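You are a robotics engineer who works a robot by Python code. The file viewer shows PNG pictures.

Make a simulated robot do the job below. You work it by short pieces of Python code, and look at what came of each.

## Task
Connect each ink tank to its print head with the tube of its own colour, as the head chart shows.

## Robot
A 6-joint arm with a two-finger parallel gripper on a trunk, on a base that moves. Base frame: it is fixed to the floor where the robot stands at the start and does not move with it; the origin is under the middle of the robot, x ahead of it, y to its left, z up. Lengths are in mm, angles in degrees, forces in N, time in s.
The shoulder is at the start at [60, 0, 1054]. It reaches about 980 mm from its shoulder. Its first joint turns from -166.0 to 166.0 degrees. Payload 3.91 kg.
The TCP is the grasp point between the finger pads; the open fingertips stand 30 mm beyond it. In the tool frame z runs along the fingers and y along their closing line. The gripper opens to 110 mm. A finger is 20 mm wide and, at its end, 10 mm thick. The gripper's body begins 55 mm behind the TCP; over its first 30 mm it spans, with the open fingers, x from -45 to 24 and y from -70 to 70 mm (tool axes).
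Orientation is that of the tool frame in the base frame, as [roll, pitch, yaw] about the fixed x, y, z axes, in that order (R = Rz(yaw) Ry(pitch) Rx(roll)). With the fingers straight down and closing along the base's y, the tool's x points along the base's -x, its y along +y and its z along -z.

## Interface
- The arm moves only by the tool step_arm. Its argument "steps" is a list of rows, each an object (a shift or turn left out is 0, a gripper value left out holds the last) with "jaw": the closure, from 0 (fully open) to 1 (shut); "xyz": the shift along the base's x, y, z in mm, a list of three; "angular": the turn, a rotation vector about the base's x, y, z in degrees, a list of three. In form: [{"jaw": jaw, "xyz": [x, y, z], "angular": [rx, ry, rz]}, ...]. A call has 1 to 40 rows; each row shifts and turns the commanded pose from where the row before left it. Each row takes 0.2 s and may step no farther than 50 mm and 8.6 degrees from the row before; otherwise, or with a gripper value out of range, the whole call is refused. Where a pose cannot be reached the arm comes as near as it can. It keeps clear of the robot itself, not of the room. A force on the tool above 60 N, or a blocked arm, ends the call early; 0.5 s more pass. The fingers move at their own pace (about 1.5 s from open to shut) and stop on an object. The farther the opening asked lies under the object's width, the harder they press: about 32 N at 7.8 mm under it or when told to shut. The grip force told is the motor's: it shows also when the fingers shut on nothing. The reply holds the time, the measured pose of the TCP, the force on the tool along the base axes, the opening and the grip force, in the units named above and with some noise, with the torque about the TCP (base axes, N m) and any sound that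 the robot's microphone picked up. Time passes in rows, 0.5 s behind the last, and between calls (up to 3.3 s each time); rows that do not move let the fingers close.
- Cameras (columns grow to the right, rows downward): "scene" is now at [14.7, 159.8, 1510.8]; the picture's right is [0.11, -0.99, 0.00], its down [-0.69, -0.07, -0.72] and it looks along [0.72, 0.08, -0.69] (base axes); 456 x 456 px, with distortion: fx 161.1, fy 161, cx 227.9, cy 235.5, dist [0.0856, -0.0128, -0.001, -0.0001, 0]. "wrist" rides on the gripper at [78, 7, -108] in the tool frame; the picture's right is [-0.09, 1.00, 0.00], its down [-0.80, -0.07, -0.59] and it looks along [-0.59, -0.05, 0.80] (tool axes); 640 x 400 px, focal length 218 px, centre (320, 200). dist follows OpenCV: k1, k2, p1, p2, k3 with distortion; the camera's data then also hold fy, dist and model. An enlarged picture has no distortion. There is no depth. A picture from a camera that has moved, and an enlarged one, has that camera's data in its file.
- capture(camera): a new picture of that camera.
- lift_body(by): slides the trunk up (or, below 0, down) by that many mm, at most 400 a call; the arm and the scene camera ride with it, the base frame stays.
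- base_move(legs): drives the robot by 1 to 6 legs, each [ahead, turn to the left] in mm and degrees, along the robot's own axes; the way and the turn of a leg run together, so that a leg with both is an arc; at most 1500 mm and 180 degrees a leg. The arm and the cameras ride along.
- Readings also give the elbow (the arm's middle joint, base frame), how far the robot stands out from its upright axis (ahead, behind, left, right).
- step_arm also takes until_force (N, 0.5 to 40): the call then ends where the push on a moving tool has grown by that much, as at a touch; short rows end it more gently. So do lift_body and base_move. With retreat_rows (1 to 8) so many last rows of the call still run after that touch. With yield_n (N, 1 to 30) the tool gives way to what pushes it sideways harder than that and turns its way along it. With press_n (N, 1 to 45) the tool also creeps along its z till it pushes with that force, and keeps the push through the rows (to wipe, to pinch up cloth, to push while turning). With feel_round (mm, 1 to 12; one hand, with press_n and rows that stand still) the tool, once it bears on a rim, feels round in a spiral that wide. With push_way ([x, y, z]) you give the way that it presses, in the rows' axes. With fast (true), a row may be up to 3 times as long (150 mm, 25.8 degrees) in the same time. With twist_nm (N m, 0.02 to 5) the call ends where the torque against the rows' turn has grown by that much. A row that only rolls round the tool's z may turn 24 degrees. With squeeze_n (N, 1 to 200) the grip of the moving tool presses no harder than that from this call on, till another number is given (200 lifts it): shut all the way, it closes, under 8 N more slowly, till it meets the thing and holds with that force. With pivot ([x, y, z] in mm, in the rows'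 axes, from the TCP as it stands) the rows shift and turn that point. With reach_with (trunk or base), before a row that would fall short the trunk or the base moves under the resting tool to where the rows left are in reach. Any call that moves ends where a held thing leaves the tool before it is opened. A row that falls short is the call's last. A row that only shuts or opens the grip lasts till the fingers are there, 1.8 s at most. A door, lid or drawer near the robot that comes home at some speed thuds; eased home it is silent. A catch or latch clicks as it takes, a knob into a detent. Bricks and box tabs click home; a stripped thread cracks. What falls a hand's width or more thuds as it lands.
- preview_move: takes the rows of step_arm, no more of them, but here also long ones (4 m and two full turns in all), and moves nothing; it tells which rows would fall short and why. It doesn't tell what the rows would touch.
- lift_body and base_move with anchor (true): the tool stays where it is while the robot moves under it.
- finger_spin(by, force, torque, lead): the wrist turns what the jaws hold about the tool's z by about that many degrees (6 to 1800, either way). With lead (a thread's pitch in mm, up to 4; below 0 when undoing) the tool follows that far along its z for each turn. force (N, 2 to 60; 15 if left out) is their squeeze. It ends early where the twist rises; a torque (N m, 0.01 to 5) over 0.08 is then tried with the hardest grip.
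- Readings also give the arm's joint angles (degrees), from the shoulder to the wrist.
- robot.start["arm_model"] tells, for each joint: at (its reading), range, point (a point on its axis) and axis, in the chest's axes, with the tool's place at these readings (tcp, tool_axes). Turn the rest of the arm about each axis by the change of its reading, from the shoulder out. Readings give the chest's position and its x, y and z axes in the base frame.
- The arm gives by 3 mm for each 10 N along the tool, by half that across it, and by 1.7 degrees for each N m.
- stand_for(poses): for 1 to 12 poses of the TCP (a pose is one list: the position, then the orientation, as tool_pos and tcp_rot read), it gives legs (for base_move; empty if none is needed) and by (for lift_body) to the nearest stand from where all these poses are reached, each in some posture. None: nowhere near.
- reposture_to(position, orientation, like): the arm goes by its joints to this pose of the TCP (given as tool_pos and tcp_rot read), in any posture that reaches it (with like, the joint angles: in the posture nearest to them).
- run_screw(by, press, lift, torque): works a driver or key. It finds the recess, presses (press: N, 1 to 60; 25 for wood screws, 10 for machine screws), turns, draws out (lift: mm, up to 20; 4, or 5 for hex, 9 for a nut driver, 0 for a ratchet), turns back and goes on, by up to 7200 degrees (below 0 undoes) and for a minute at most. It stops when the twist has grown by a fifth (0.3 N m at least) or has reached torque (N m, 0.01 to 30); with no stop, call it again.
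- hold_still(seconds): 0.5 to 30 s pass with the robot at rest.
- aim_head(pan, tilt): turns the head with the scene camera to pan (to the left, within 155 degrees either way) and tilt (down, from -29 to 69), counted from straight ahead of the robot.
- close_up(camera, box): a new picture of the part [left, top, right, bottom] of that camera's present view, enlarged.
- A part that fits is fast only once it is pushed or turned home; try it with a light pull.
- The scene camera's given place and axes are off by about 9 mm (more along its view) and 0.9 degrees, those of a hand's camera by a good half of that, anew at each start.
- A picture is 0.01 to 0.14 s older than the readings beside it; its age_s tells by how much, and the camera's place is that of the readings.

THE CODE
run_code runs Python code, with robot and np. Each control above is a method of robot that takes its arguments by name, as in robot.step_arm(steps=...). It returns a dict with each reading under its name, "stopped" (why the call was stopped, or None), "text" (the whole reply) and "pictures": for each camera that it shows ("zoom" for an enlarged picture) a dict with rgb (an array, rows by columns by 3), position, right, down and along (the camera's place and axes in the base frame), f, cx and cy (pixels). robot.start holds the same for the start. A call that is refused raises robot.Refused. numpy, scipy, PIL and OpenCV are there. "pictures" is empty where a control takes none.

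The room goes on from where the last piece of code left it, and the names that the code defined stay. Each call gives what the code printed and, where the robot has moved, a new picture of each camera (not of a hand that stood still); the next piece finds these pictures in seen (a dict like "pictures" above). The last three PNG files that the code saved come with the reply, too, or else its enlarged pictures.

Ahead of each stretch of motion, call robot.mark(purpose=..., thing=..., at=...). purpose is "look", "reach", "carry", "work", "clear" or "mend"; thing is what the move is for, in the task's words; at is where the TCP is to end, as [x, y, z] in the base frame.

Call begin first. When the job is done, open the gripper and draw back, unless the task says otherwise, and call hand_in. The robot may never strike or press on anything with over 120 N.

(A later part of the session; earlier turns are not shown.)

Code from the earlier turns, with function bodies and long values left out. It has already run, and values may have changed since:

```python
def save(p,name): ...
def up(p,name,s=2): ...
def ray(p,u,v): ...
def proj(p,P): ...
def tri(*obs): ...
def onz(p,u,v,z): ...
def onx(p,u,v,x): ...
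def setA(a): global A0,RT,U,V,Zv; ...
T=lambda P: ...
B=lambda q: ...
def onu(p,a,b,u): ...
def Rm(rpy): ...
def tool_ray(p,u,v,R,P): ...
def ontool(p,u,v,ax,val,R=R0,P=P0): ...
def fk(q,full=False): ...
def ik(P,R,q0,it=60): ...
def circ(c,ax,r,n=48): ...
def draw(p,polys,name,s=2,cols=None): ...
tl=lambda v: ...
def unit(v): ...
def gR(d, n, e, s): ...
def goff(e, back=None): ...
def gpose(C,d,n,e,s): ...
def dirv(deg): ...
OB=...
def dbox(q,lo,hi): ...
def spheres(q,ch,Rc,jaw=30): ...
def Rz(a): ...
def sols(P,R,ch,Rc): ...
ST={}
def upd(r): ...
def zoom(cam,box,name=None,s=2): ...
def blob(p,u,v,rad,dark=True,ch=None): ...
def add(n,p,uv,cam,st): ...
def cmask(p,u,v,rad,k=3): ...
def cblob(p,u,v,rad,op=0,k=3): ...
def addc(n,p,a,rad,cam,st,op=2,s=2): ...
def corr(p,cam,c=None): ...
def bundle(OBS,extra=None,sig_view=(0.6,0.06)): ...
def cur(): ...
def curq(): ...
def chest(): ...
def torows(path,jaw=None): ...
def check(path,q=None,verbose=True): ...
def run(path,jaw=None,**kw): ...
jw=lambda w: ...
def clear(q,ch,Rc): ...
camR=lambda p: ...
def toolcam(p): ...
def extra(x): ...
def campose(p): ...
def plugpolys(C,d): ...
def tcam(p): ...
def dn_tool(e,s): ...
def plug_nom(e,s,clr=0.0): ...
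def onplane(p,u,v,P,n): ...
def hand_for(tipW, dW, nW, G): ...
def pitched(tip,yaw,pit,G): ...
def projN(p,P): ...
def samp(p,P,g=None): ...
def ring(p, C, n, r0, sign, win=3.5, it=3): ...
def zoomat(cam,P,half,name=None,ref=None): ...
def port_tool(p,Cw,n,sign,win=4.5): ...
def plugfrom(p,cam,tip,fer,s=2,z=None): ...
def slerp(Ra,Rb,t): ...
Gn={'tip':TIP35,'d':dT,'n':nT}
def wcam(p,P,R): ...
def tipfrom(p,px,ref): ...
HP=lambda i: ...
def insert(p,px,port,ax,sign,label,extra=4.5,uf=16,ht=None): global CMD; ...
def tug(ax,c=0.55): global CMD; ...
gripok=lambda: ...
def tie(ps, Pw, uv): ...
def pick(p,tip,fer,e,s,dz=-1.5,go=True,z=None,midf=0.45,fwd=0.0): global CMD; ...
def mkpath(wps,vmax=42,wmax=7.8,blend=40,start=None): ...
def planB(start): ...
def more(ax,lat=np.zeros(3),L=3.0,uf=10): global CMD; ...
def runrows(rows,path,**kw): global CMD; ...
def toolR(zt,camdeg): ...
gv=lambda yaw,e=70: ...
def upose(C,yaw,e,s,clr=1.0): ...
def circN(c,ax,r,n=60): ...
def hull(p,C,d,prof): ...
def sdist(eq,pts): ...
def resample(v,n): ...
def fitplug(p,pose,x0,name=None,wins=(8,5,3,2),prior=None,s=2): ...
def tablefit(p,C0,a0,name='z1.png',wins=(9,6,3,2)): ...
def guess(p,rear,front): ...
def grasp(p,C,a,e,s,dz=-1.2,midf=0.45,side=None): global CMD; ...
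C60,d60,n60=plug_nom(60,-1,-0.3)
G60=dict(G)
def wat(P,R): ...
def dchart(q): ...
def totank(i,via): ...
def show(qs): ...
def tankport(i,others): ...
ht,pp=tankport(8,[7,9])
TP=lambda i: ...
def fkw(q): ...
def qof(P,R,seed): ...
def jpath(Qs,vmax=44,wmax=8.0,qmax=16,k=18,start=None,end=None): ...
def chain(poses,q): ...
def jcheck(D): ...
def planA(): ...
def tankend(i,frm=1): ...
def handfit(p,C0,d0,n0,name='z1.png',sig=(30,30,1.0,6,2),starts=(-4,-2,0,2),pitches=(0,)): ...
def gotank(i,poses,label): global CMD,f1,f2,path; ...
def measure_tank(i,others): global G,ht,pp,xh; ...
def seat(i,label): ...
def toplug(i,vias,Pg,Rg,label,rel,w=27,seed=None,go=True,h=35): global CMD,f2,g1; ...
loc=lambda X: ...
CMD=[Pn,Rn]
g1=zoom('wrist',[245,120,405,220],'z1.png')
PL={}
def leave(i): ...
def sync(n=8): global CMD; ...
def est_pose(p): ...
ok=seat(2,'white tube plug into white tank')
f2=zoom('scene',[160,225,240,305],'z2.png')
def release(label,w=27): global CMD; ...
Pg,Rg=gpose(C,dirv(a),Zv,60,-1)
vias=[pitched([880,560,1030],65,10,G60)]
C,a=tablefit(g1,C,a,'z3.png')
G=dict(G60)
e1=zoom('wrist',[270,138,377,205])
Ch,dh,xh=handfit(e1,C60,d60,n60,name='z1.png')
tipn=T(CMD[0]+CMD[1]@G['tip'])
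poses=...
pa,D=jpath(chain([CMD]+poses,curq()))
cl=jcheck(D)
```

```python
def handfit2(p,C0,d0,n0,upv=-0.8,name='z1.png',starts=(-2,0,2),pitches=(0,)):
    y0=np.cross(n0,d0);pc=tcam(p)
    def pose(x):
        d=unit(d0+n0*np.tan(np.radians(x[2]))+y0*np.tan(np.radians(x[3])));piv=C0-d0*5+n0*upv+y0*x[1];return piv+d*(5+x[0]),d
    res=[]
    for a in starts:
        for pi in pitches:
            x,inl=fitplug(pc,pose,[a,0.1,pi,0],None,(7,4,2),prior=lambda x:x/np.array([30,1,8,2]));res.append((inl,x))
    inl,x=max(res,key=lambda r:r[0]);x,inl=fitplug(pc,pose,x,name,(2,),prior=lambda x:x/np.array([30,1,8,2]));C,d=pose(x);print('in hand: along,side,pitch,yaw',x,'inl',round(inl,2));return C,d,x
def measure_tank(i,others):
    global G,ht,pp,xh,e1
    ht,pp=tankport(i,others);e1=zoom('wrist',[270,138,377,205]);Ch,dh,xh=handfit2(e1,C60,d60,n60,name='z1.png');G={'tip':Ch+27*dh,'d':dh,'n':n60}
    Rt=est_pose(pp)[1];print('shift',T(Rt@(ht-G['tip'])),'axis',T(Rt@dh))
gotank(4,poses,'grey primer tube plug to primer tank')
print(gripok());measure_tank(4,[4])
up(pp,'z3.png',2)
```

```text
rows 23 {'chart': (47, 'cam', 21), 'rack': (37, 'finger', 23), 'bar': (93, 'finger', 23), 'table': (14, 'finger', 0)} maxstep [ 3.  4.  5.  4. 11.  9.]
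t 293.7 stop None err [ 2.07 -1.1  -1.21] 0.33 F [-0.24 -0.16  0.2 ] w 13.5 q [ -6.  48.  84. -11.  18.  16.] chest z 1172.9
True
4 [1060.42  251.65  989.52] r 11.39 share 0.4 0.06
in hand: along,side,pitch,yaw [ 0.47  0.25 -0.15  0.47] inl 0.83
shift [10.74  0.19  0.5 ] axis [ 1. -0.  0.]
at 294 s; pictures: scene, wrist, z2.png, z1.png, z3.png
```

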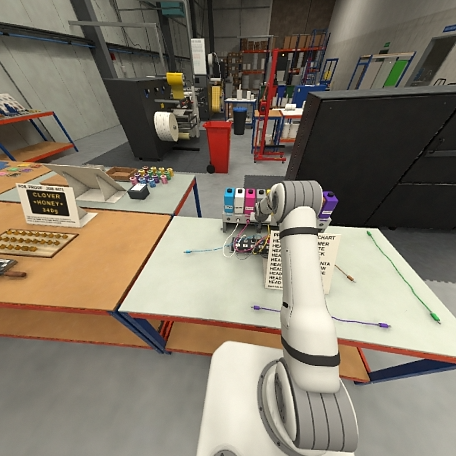

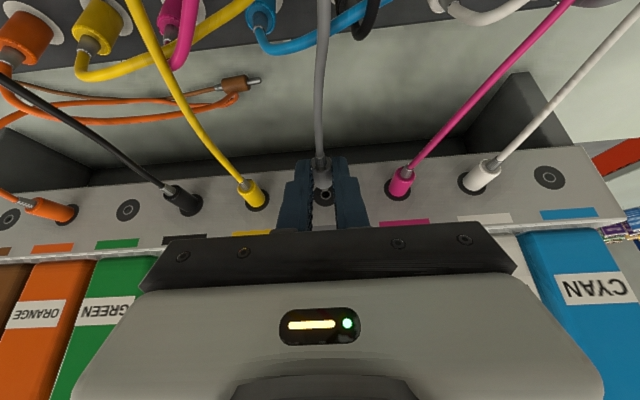

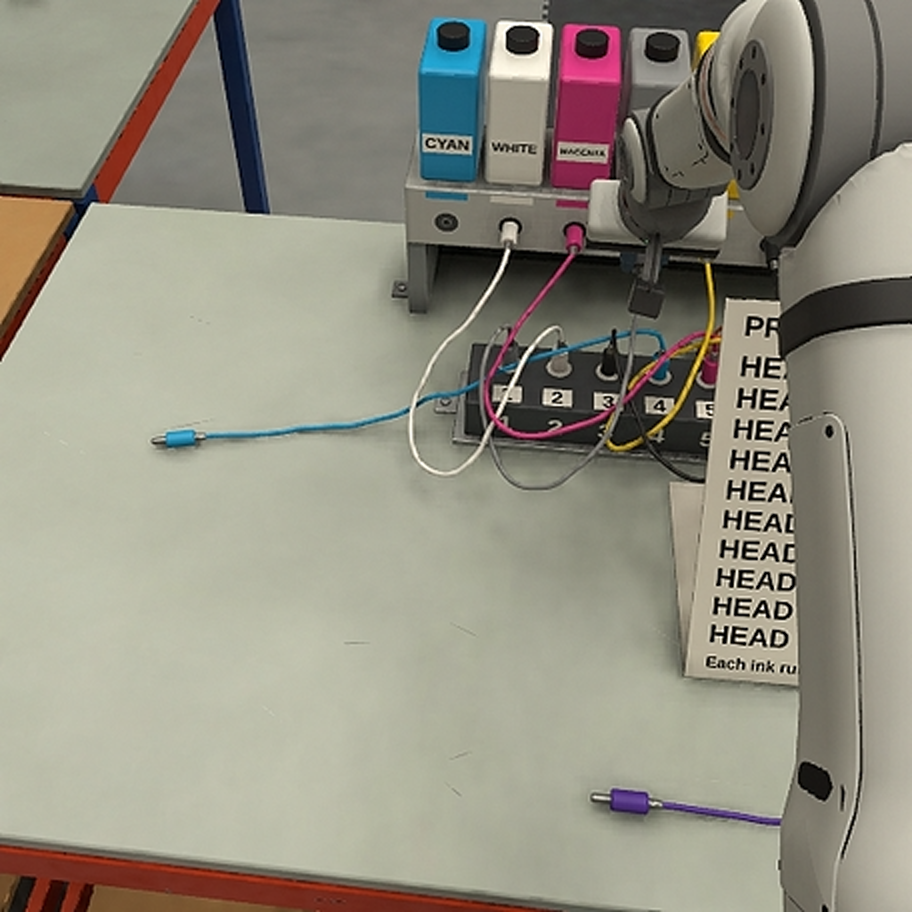

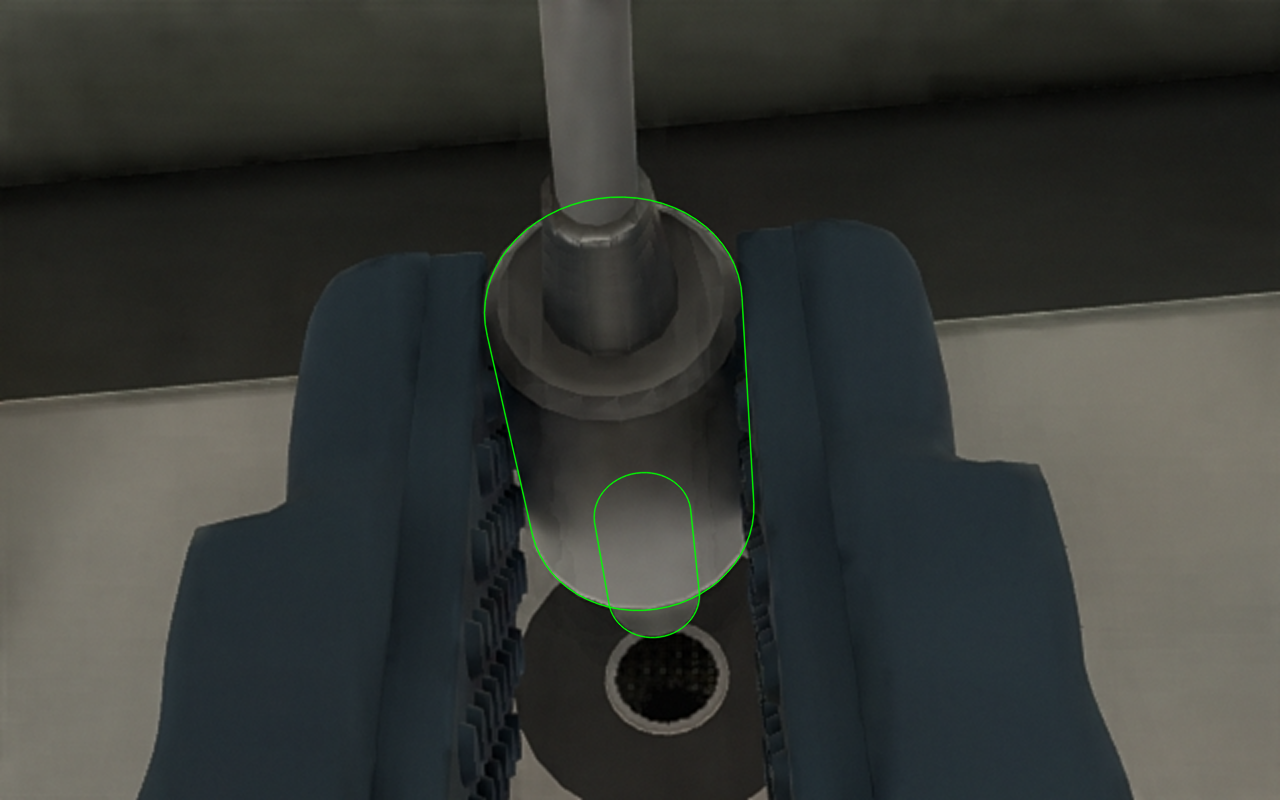

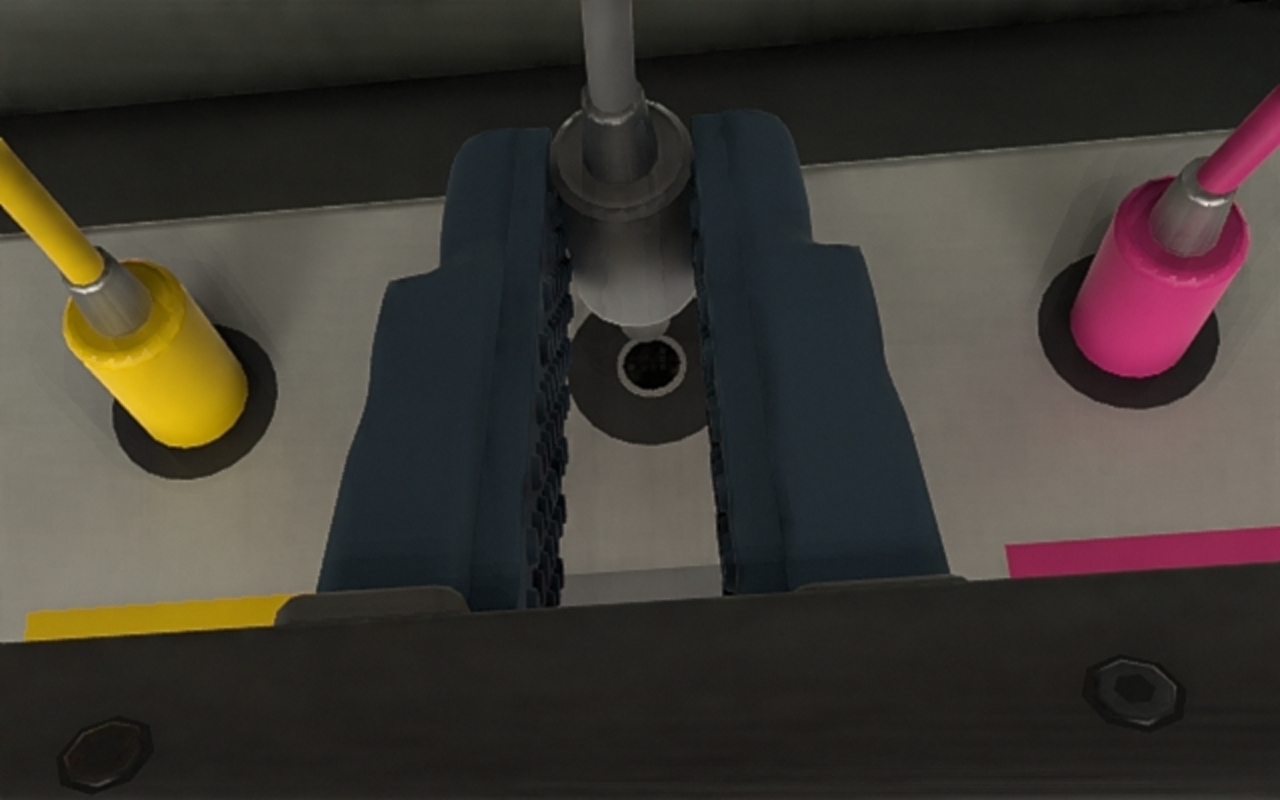

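```python
ok=seat(4,'grey primer tube plug into primer tank');print(ok)
e1=zoom('wrist',[270,138,377,205],'z1.png')
f2=zoom('scene',[160,225,240,305],'z2.png')
```

```text
lateral [-0.    0.19  0.5 ] gap 10.7 axis [ 1. -0.  0.]
stop None ['heard: snap'] F [-9.61 -0.09  1.8 ] tq [-0.04, 0.2, 0.07]
tug 5.3 F [0.1  0.49 1.7 ] []
True
at 297 s; pictures: scene, wrist, z1.png, z2.png
```

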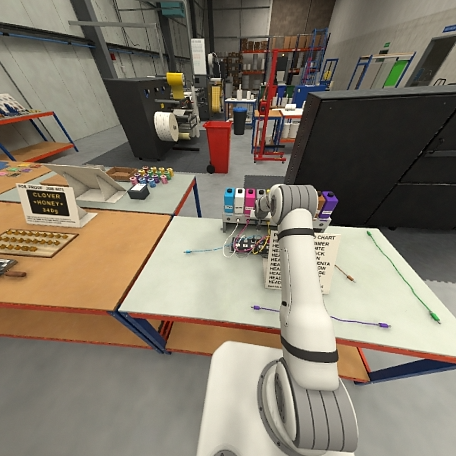

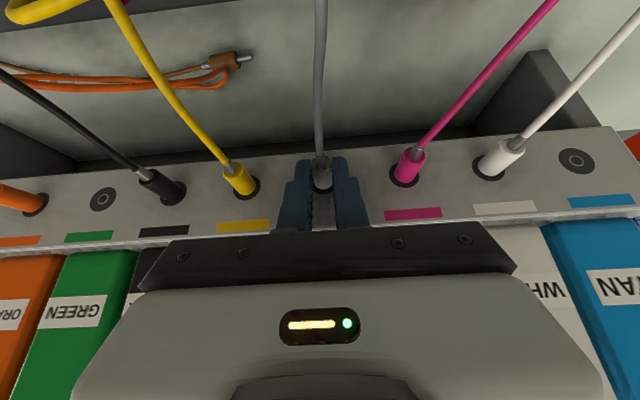

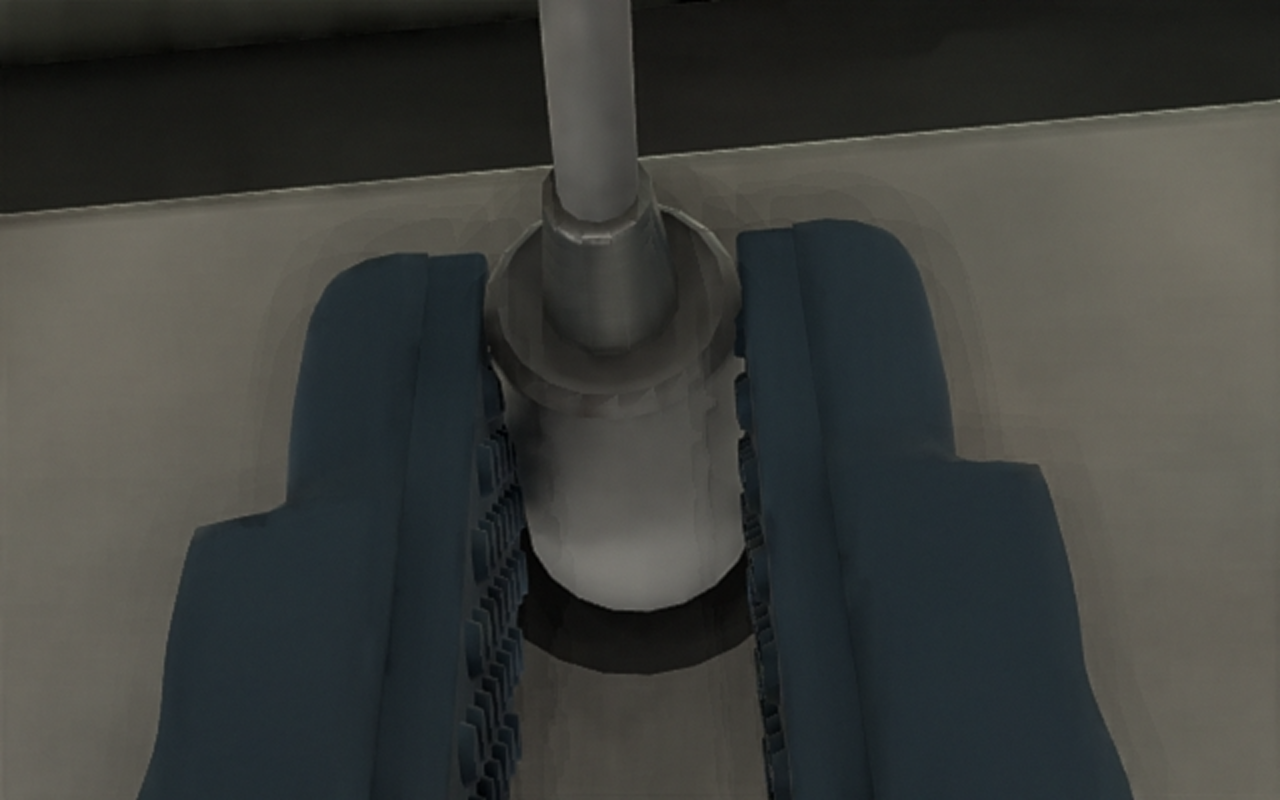

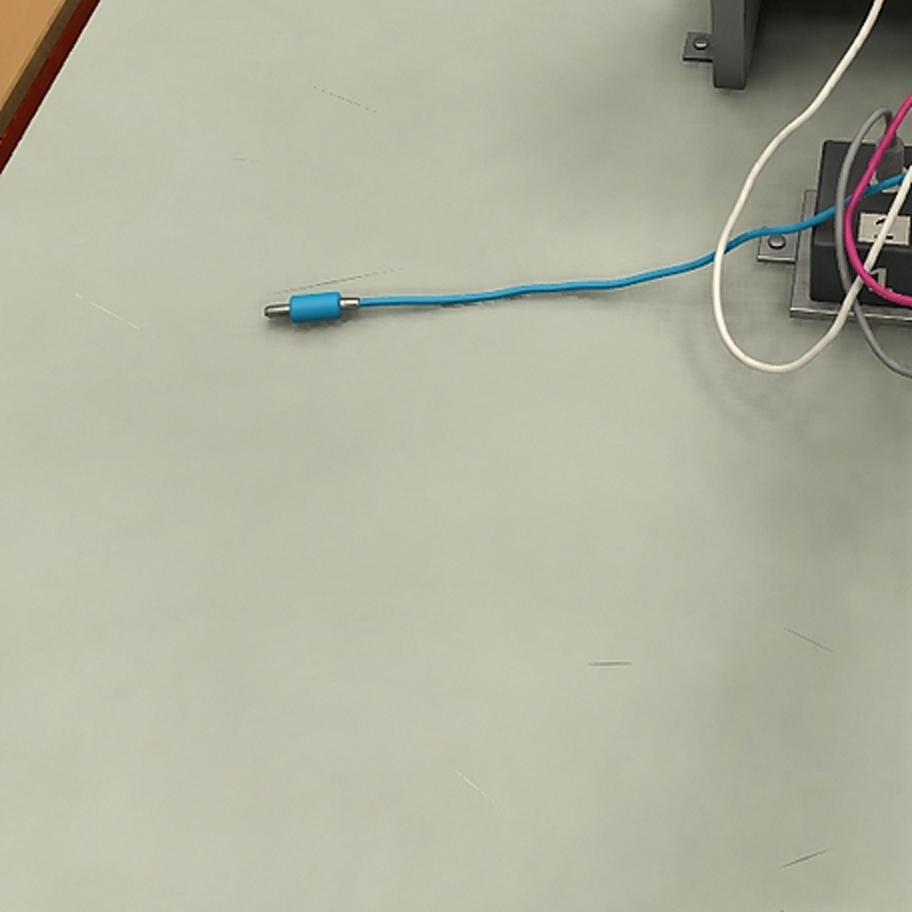

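```python
PL['cyan']=plugfrom(f2,'s',(265,311),(359,302))
C,a=PL['cyan'];Pg,Rg=gpose(C,dirv(a),Zv,60,-1)
vias=[pitched([945,520,1040],55,10,G60)]
toplug(4,vias,Pg,Rg,'cyan tube plug','grey primer tube plug',w=30,seed=np.array([-32,69,62,41,44,-96.]))
sync()
```

```text
plug [862.71 665.2  867.2 ] dir 103.5 len 49.7
rows 18 {'chart': (43, 'cam', 3), 'rack': (13, 'finger', 0), 'bar': (104, 'finger', 0), 'table': (50, 'finger', 18)} maxstep [3. 3. 3. 4. 8. 9.]
q end [-31.  67.  60.  38.  51. -97.] at grasp [-31.  70.  58.  39.  49. -99.]
sync [ 0.41 -0.79  0.2 ] sd [0.4 0.2 0.5] 0.21
t 301.6 stop None err [ 0.33  0.39 -1.82] 0.27 F [ 0.55 -0.32 -0.5 ] w 30.3 q [-31.  67.  60.  38.  51. -97.] chest z 1171.9
sync [ 0.09  0.38 -1.03] sd [0.1 0.  0.3] 0.34
at 302 s; pictures: scene, wrist, z1.png, z2.png
```

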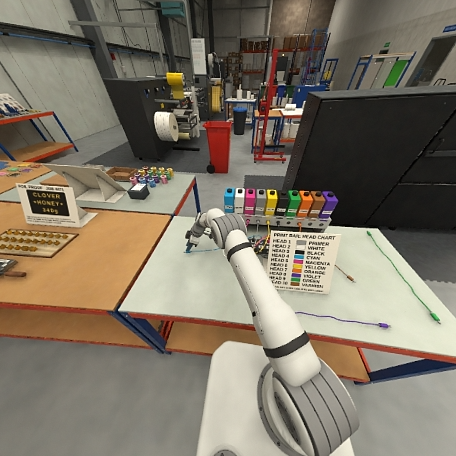

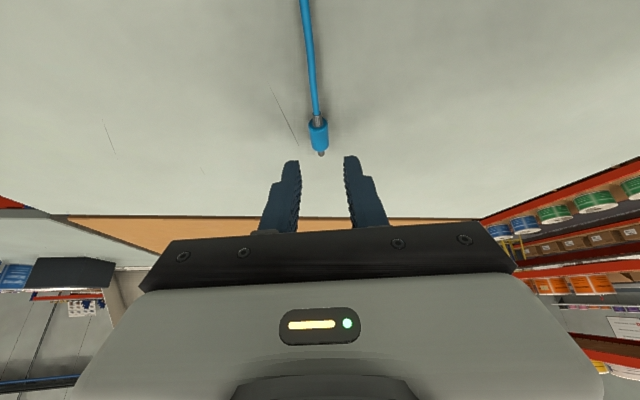

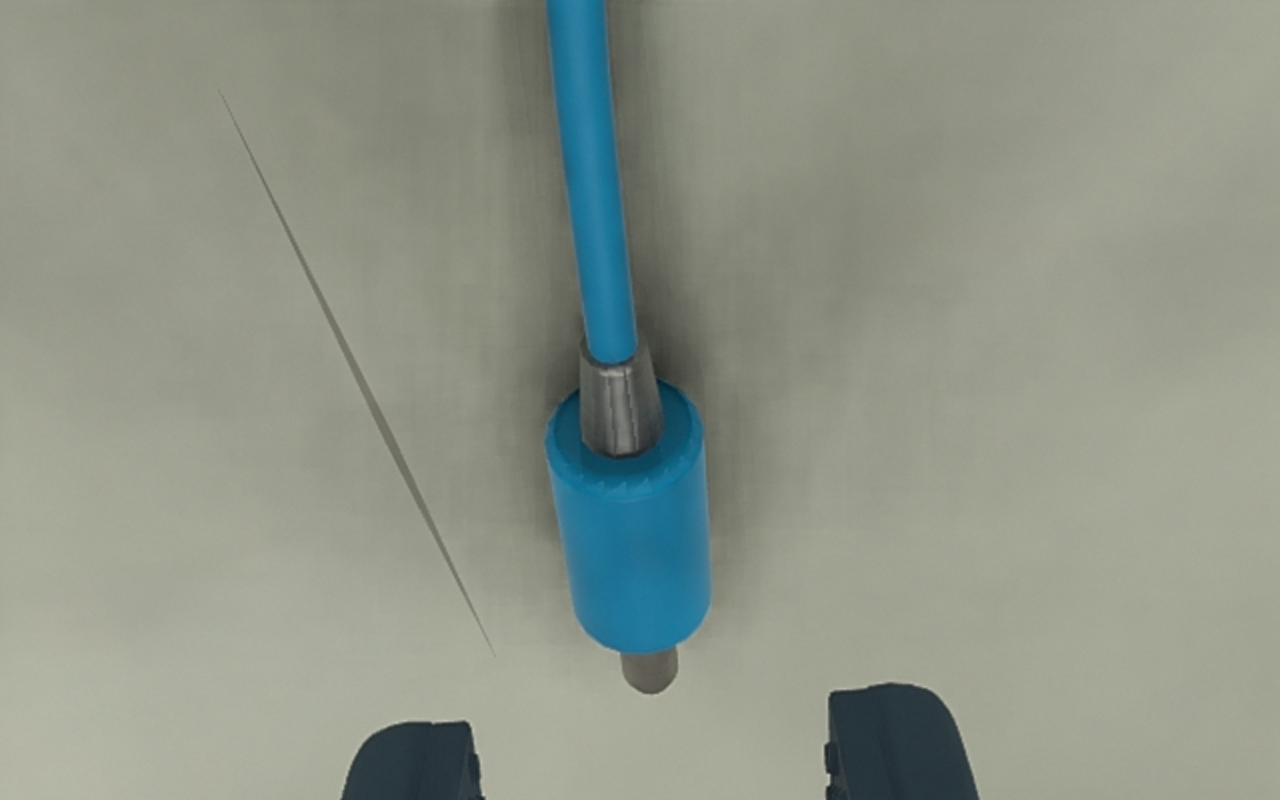

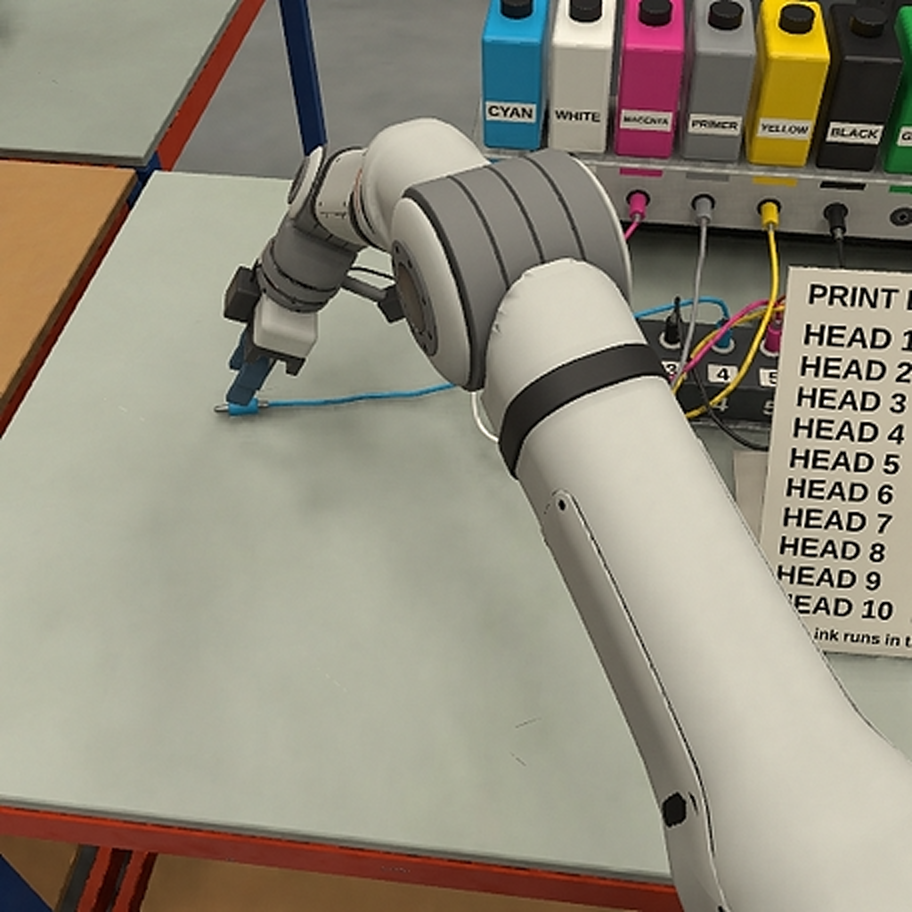

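```python
C,a=guess(g1,(624,435),(650,678));C,a=tablefit(g1,C,a,'z3.png')
grasp(g1,C,a,60,-1)
G=dict(G60)
e1=zoom('wrist',[270,138,377,205]);Ch,dh,xh=handfit2(e1,C60,d60,n60,name='z1.png')
tipn=T(CMD[0]+CMD[1]@G['tip']);print(tipn)
poses=[pitched(tipn+[6,-16,50],100,3,G),pitched([940,585,985],52,8,G),pitched([1000,495,1020],14,12,G)]+tankend(1,1)
pa,D=jpath(chain([CMD]+poses,curq()));cl=jcheck(D);print(np.c_[D,[T(p[0]+p[1]@G['tip']) for p in pa],[np.linalg.norm(p[0]+p[1]@G['tip']-HP(4)) for p in pa],[c['rack'][0] for c in cl]].round())
if gripok() and abs(xh[0])<3 and abs(xh[2])<3:
    gotank(1,poses,'cyan tube plug to cyan tank')
    print(gripok());measure_tank(1,[1]);up(pp,'z3.png',2)
```

```text
fit [863.31 665.25 867.2 ] 103.6 inliers 0.86
delta [  0.53  -0.31 -35.2 ] [ 0.33  0.01 -0.02]
rows 4 ikerr 0.0 qmin [-31.  67.  58.  38.  49. -99.] qmax [-31.  71.  59.  39.  51. -97.] qend [-31.  71.  58.  39.  49. -99.] maxstep [0. 1. 1. 1. 1. 1.] {'chart': (224, 'fore', 4), 'rack': (147, 'cam', 0), 'bar': (96, 'cam', 4), 'table': (14, 'finger', 4)}
t 302.8 stop None err [0.56 0.45 1.02] 0.31 F [ 0.18  0.37 -0.5 ] w 30.3 q [-31.  71.  58.  40.  49. -99.] chest z 1171.9
grip 13.7 31.9 F [ 0.06 -0.73  0.3 ]
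in hand: along,side,pitch,yaw [ 1.2   0.2  -0.99 -0.65] inl 0.84
[856.15 692.9  865.38]
rows 18 {'chart': (192, 'fore', 18), 'rack': (37, 'finger', 18), 'bar': (93, 'finger', 18), 'table': (14, 'finger', 0)} maxstep [ 1.  4.  6.  7. 10. 11.]
[[ -31.   71.   58.   39.   49.  -99.  856.  693.  865.  475.  147.]
 [ -31.   69.   59.   38.   49.  -97.  858.  690.  877.  471.  147.]
 [ -31.   65.   62.   36.   48.  -92.  863.  680.  903.  459.  150.]
 [ -30.   62.   65.   33.   46.  -85.  873.  666.  922.  443.  151.]
 [ -30.   60.   67.   30.   44.  -76.  887.  652.  932.  428.  140.]
 [ -30.   58.   69.   27.   42.  -67.  899.  638.  942.  413.  134.]
 [ -29.   56.   71.   23.   40.  -58.  912.  622.  953.  397.  127.]
 [ -29.   54.   73.   20.   37.  -49.  925.  607.  966.  382.  123.]
 [ -28.   52.   75.   17.   35.  -40.  936.  591.  979.  368.  120.]
 [ -27.   51.   75.   13.   35.  -29.  948.  575.  988.  354.  113.]
 [ -27.   51.   73.    9.   37.  -19.  961.  557.  995.  338.  105.]
 [ -26.   51.   72.    4.   39.   -9.  973.  540. 1001.  324.   95.]
 [ -26.   51.   70.    0.   41.    2.  985.  520. 1009.  309.   86.]
 [ -25.   51.   68.   -4.   43.   11.  998.  500. 1017.  294.   75.]
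 [ -24.   53.   64.   -6.   47.   18. 1015.  478. 1020.  279.   59.]
 [ -22.   55.   60.   -8.   49.   25. 1033.  455. 1017.  263.   44.]
 [ -22.   55.   65.  -14.   41.   32. 1045.  440. 1005.  249.   39.]
 [ -22.   54.   71.  -21.   31.   39. 1048.  437.  993.  245.   38.]
 [ -22.   54.   73.  -25.   27.   42. 1050.  438.  988.  245.   37.]]
rows 18 {'chart': (192, 'fore', 18), 'rack': (37, 'finger', 18), 'bar': (93, 'finger', 18), 'table': (14, 'finger', 0)} maxstep [ 1.  4.  6.  7. 10. 11.]
t 307.8 stop None err [0.95 0.99 1.67] 0.5 F [0.2  0.47 0.3 ] w 13.7 q [-22.  54.  73. -26.  27.  43.] chest z 1171.9
True
1 [1062.64  437.11  988.42] r 11.25 share 0.4 0.07
in hand: along,side,pitch,yaw [ 1.07  0.18 -0.76 -0.11] inl 0.89
shift [13.12 -0.99 -1.52] axis [ 1.   -0.01 -0.01]
at 308 s; pictures: scene, wrist, z2.png, z1.png, z3.png
```

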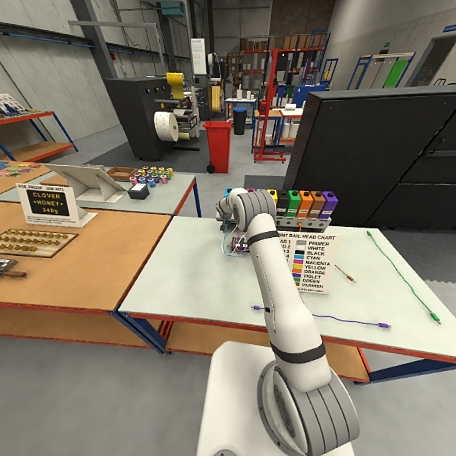

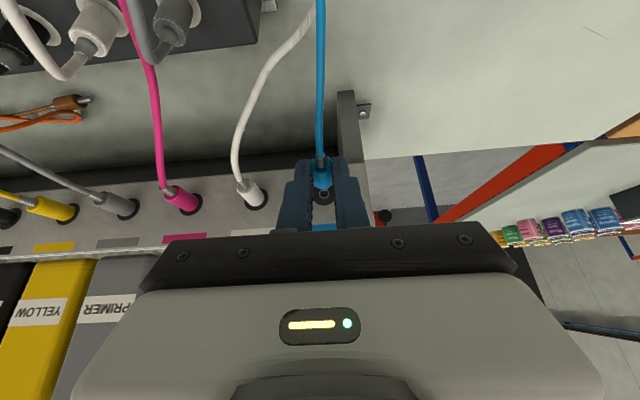

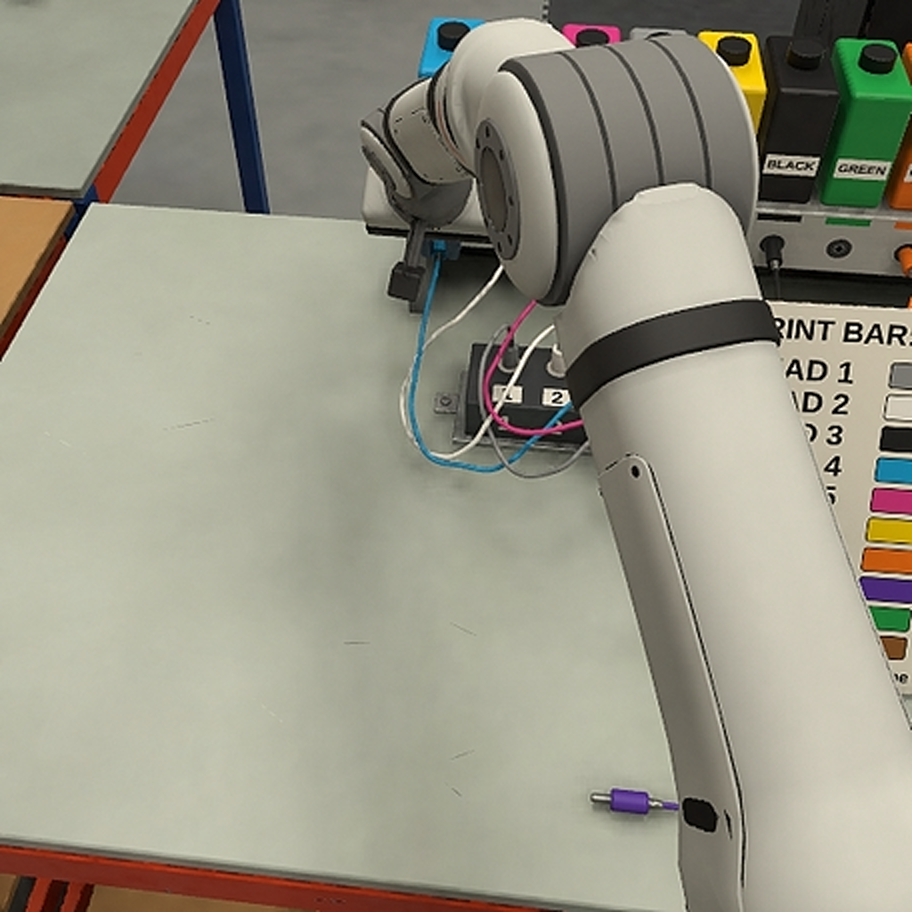

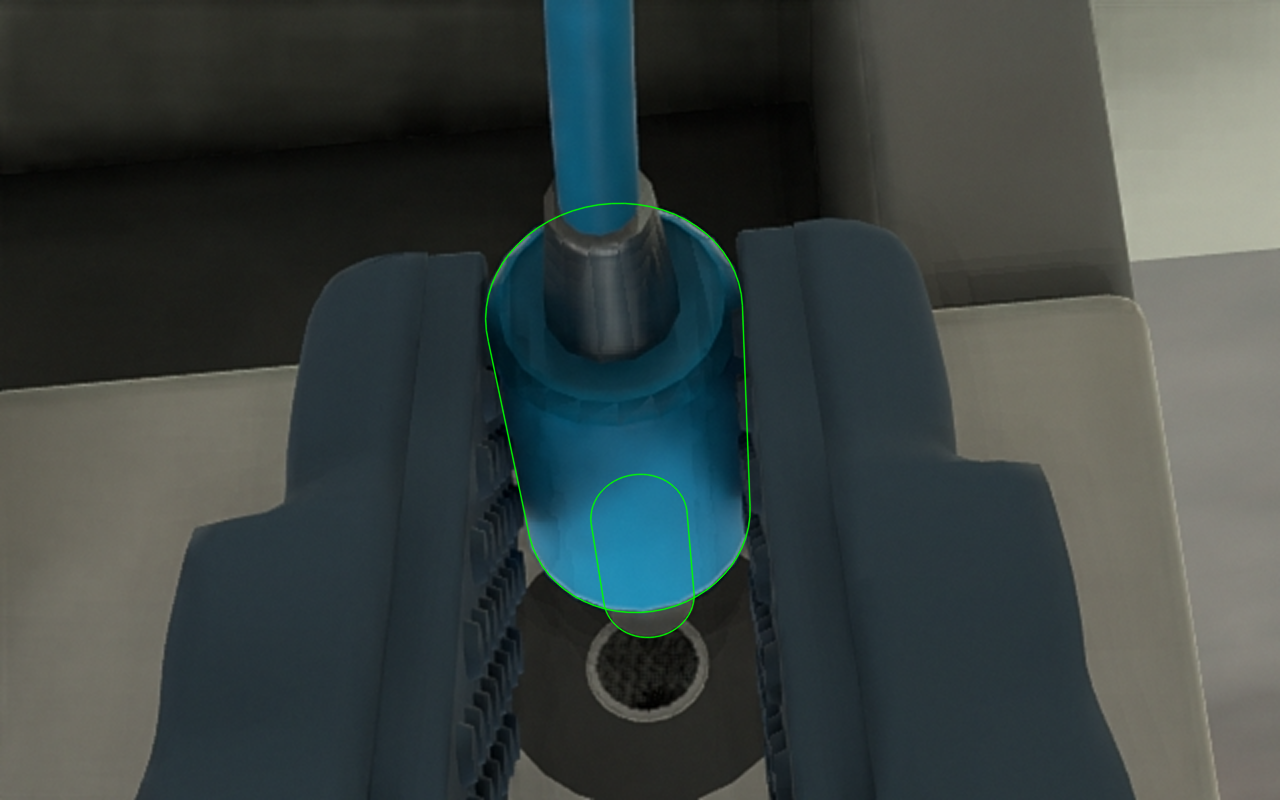

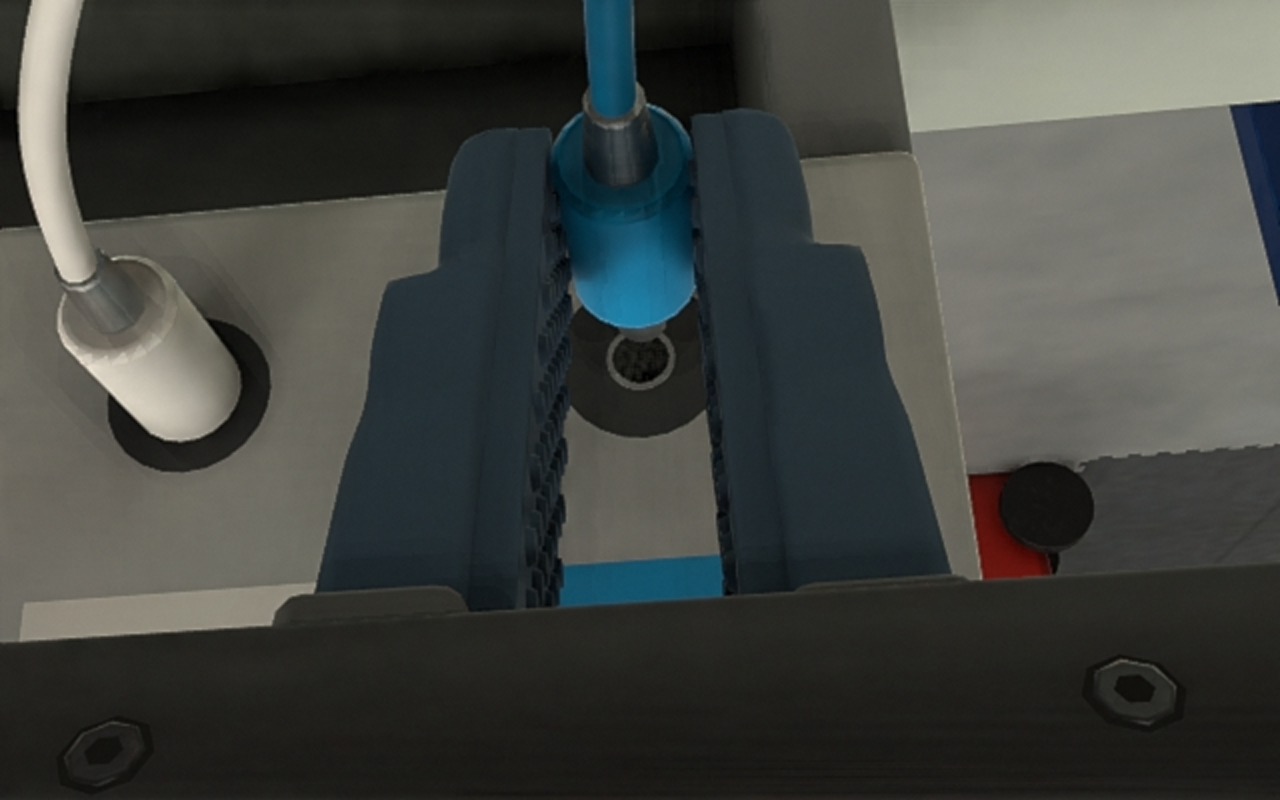

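```python
ok=seat(1,'cyan tube plug into cyan tank');print(ok)
e1=zoom('wrist',[270,138,377,205],'z1.png')
f2=zoom('scene',[300,205,456,361],'z2.png')
f3=zoom('scene',[235,270,315,350],'z3.png')
```

```text
lateral [ 0.   -0.99 -1.52] gap 13.1 axis [ 1.   -0.01 -0.01]
stop stopped in row 11: the force on the tool changed by as much as was asked; the commanded pose now lies on the row's line, as far along as the tool got ['heard: snap'] F [-6.86  2.42  3.5 ] tq [0.0, 0.13, 0.07]
False
at 311 s; pictures: scene, wrist, z1.png, z2.png, z3.png
```

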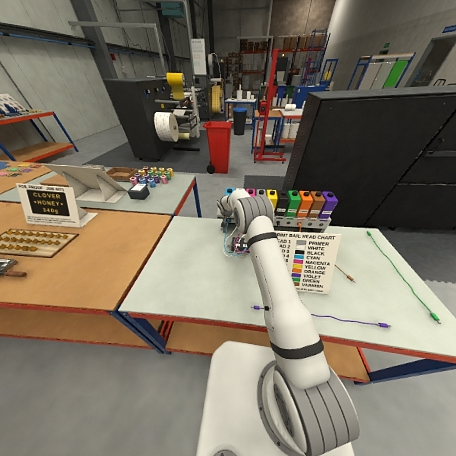

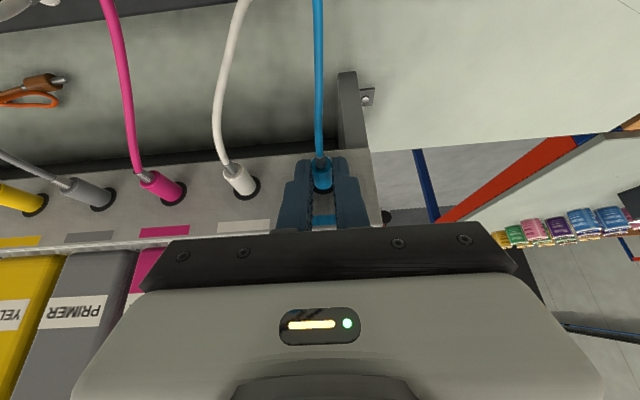

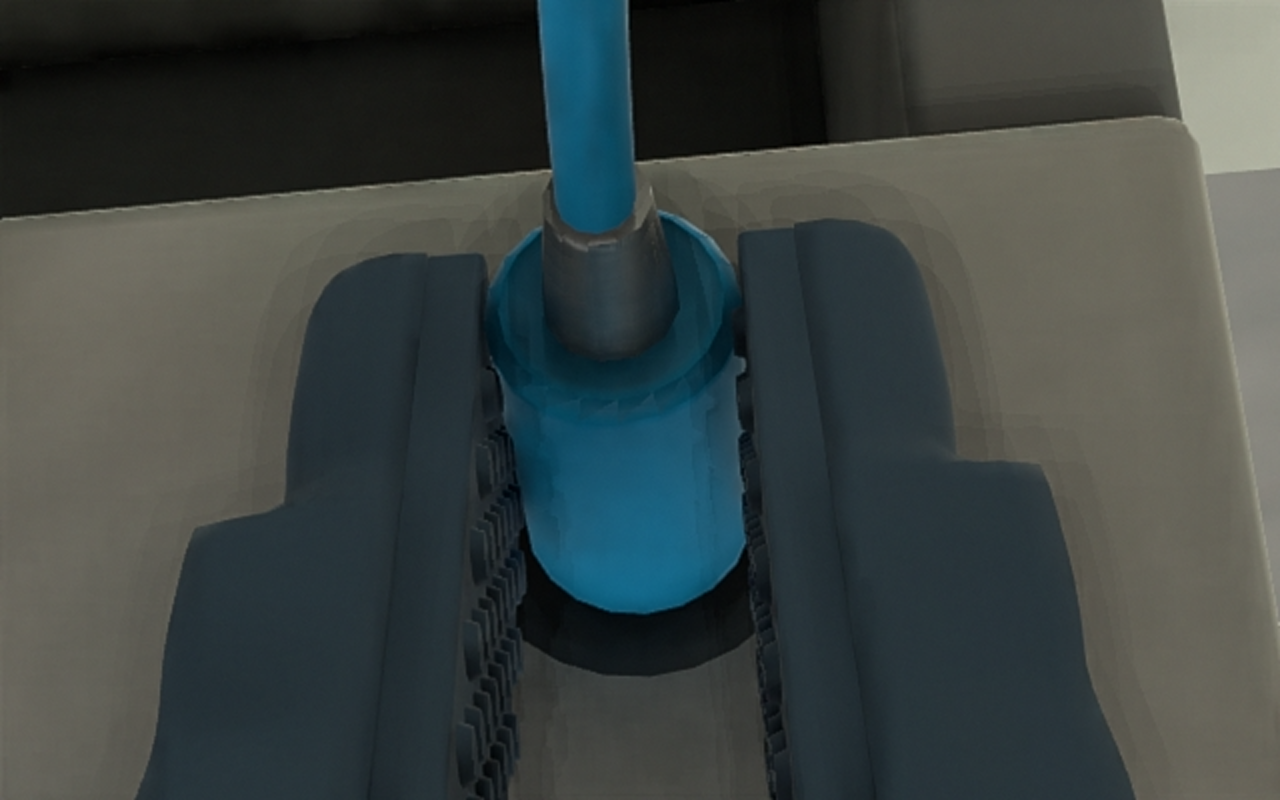

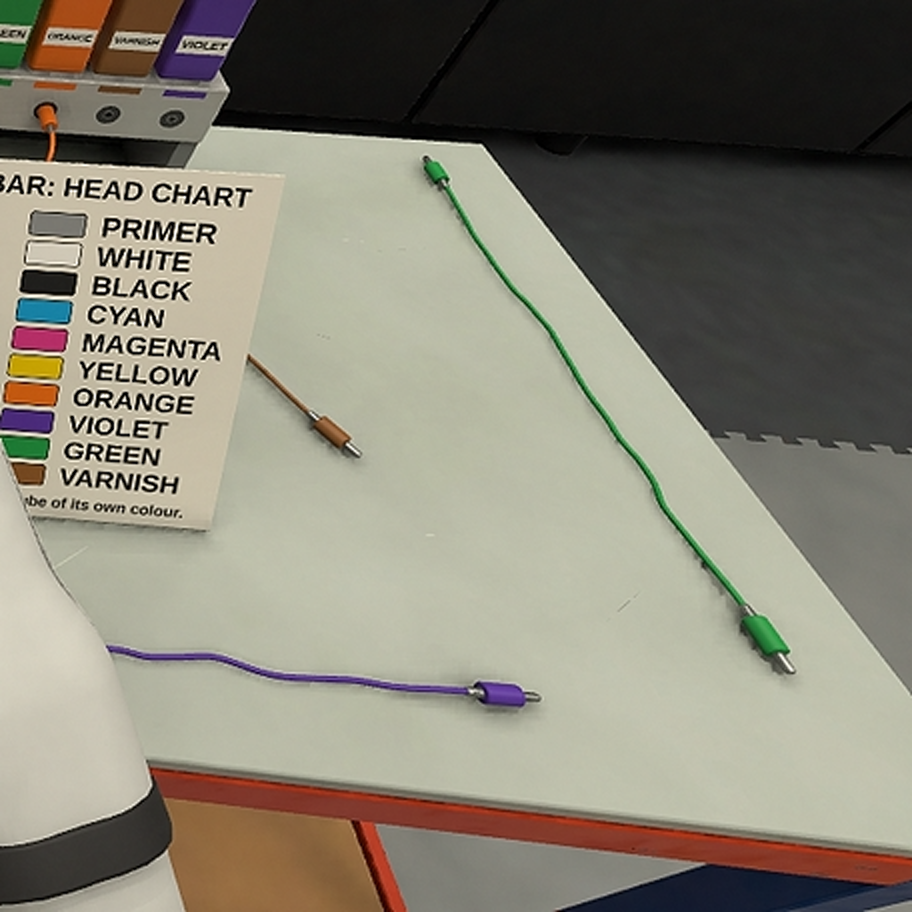

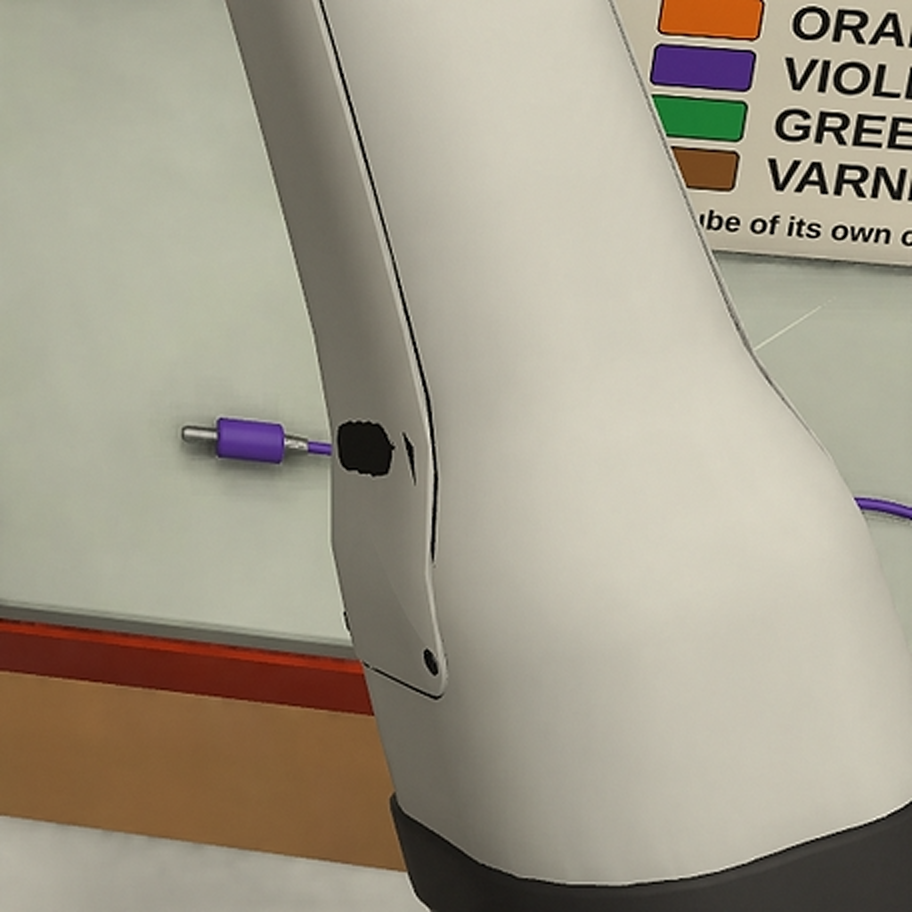

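```python
PL['brownR']=plugfrom(f2,'s',(360,455),(310,413))
PL['greenN']=plugfrom(f2,'s',(792,671),(746,605))
PL['greenF']=plugfrom(f2,'s',(426,157),(448,188))
PL['violetR']=plugfrom(f2,'s',(540,697),(468,691))
PL['violetL']=plugfrom(f3,'s',(182,434),(308,446))
ch0,Rc0=chest();print(T(ch0),np.degrees(np.arctan2(Rc0[:,0]@V,Rc0[:,0]@U)))
print({k:v for k,v in ST.items() if k not in('pictures','text')})
print(OB)
print(Gn,G60)
```

```text
plug [ 785.28 -225.38  867.2 ] dir -146.1 len 47.6
plug [ 637.73 -479.99  867.2 ] dir 179.3 len 48.8
plug [1146.03 -477.78  867.2 ] dir 0.1 len 51.0
plug [ 571.13 -258.54  867.2 ] dir -88.4 len 49.7
plug [570.97 253.75 867.2 ] dir 90.9 len 50.2
[ 225.26  194.8  1173.7 ] -0.6114433118457637
{'stopped': "stopped in row 11: the force on the tool changed by as much as was asked; the commanded pose now lies on the row's line, as far along as the tool got", 'time': 310.7, 'tool_pos': [922.2, 635.0, 1012.7], 'tcp_rot': [179.9, 30.2, -169.1], 'force': [-7.2, 1.0, 3.5], 'ft_torque': [0.0, 0.13, 0.07], 'gripper_width': 13.7, 'gripper_force': 32.0, 'joint angles': [-21.5, 56.9, 0.0, 66.0, -21.2, 30.4, 37.3], 'elbow': [540.6, 438.4, 1360.6], 'trunk travel left (down, up)': [-599.0, 11.0], 'robot x, y, heading': [185.4, 236.1, 11.1], 'stands out': [825.0, 260.0, 310.0, 263.0], 'chest position': [181.9, 235.8, 1173.7], 'chest axes': [[0.982, 0.1889, 0.0008], [-0.1889, 0.982, -0.0002], [-0.0009, 0.0, 1.0]], 'head pan, tilt': [6.1, 43.7], 'arm_model': {'at': [29.82, 5.02, 0.0, 100.73, -0.01, 74.25, -29.82], 'range': [[-164.0, 164.0], [-84.0, 118.0], [0.0, 0.0], [2.0, 147.0], [-164.0, 164.0], [-115.0, 115.0], [-172.0, 172.0]], 'point': [[59.9, 0.0, -159.8], [59.9, 0.0, 0.2], [69.0, -5.2, 119.7], [122.9, -36.1, 395.3], [230.7, -97.9, 399.6], [440.8, -218.3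, 331.3], [440.8, -218.3, 261.3]], 'axis': [[0.0001, 0.0, -1.0], [0.4973, 0.8676, 0.0], [0.0, 0.0, 0.0], [0.4973, 0.8676, 0.0], [0.835, -0.4786, -0.2714], [0.4973, 0.8676, -0.0001], [0.0, -0.0001, -1.0]], 'slides': [False, False, False, False, False, False, False], 'tcp': [440.8, -218.3, 126.3], 'tool_axes': [[-1.0, 0.0, 0.0], [0.0, 1.0, -0.0001], [0.0, -0.0001, -1.0]]}, "joints allow a turn about the tool's z of": [130.0, -210.0], 'stopped in row 8': "the force on the tool changed by as much as was asked; the commanded pose now lies on the row's line, as far along as the tool got", 'stopped in row 5': "the force on the tool changed by as much as was asked; the commanded pose now lies on the row's line, as far along as the tool got", 'heard': 'snap', 'mean force': [-0.12, 0.16, 0.72], 'stopped in row 11': "the force on the tool changed by as much as was asked; the commanded pose now lies on the row's line, as far along as the tool got"}
{'chart': {'u0': 674, 'u1': 831, 'z1': 1122, 'v0': -88, 'v1': 215}, 'rack': (array([1058, -159,  858]), array([1165,  479, 1024])), 'tanks': (array([1066, -148, 1024]), array([1160,  470, 1170])), 'bar': (array([892, -86, 858]), array([970, 406, 911]))}
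{'tip': array([12.43,  0.13, 52.56]), 'd': array([0.57, 0.  , 0.82]), 'n': array([ 0.82,  0.  , -0.57])} {'tip': array([-25.35,   0.48,  42.92]), 'd': array([-0.86,  0.01,  0.5 ]), 'n': array([-0.5 ,  0.  , -0.87])}
at 311 s; pictures: none, as the robot has not moved
```

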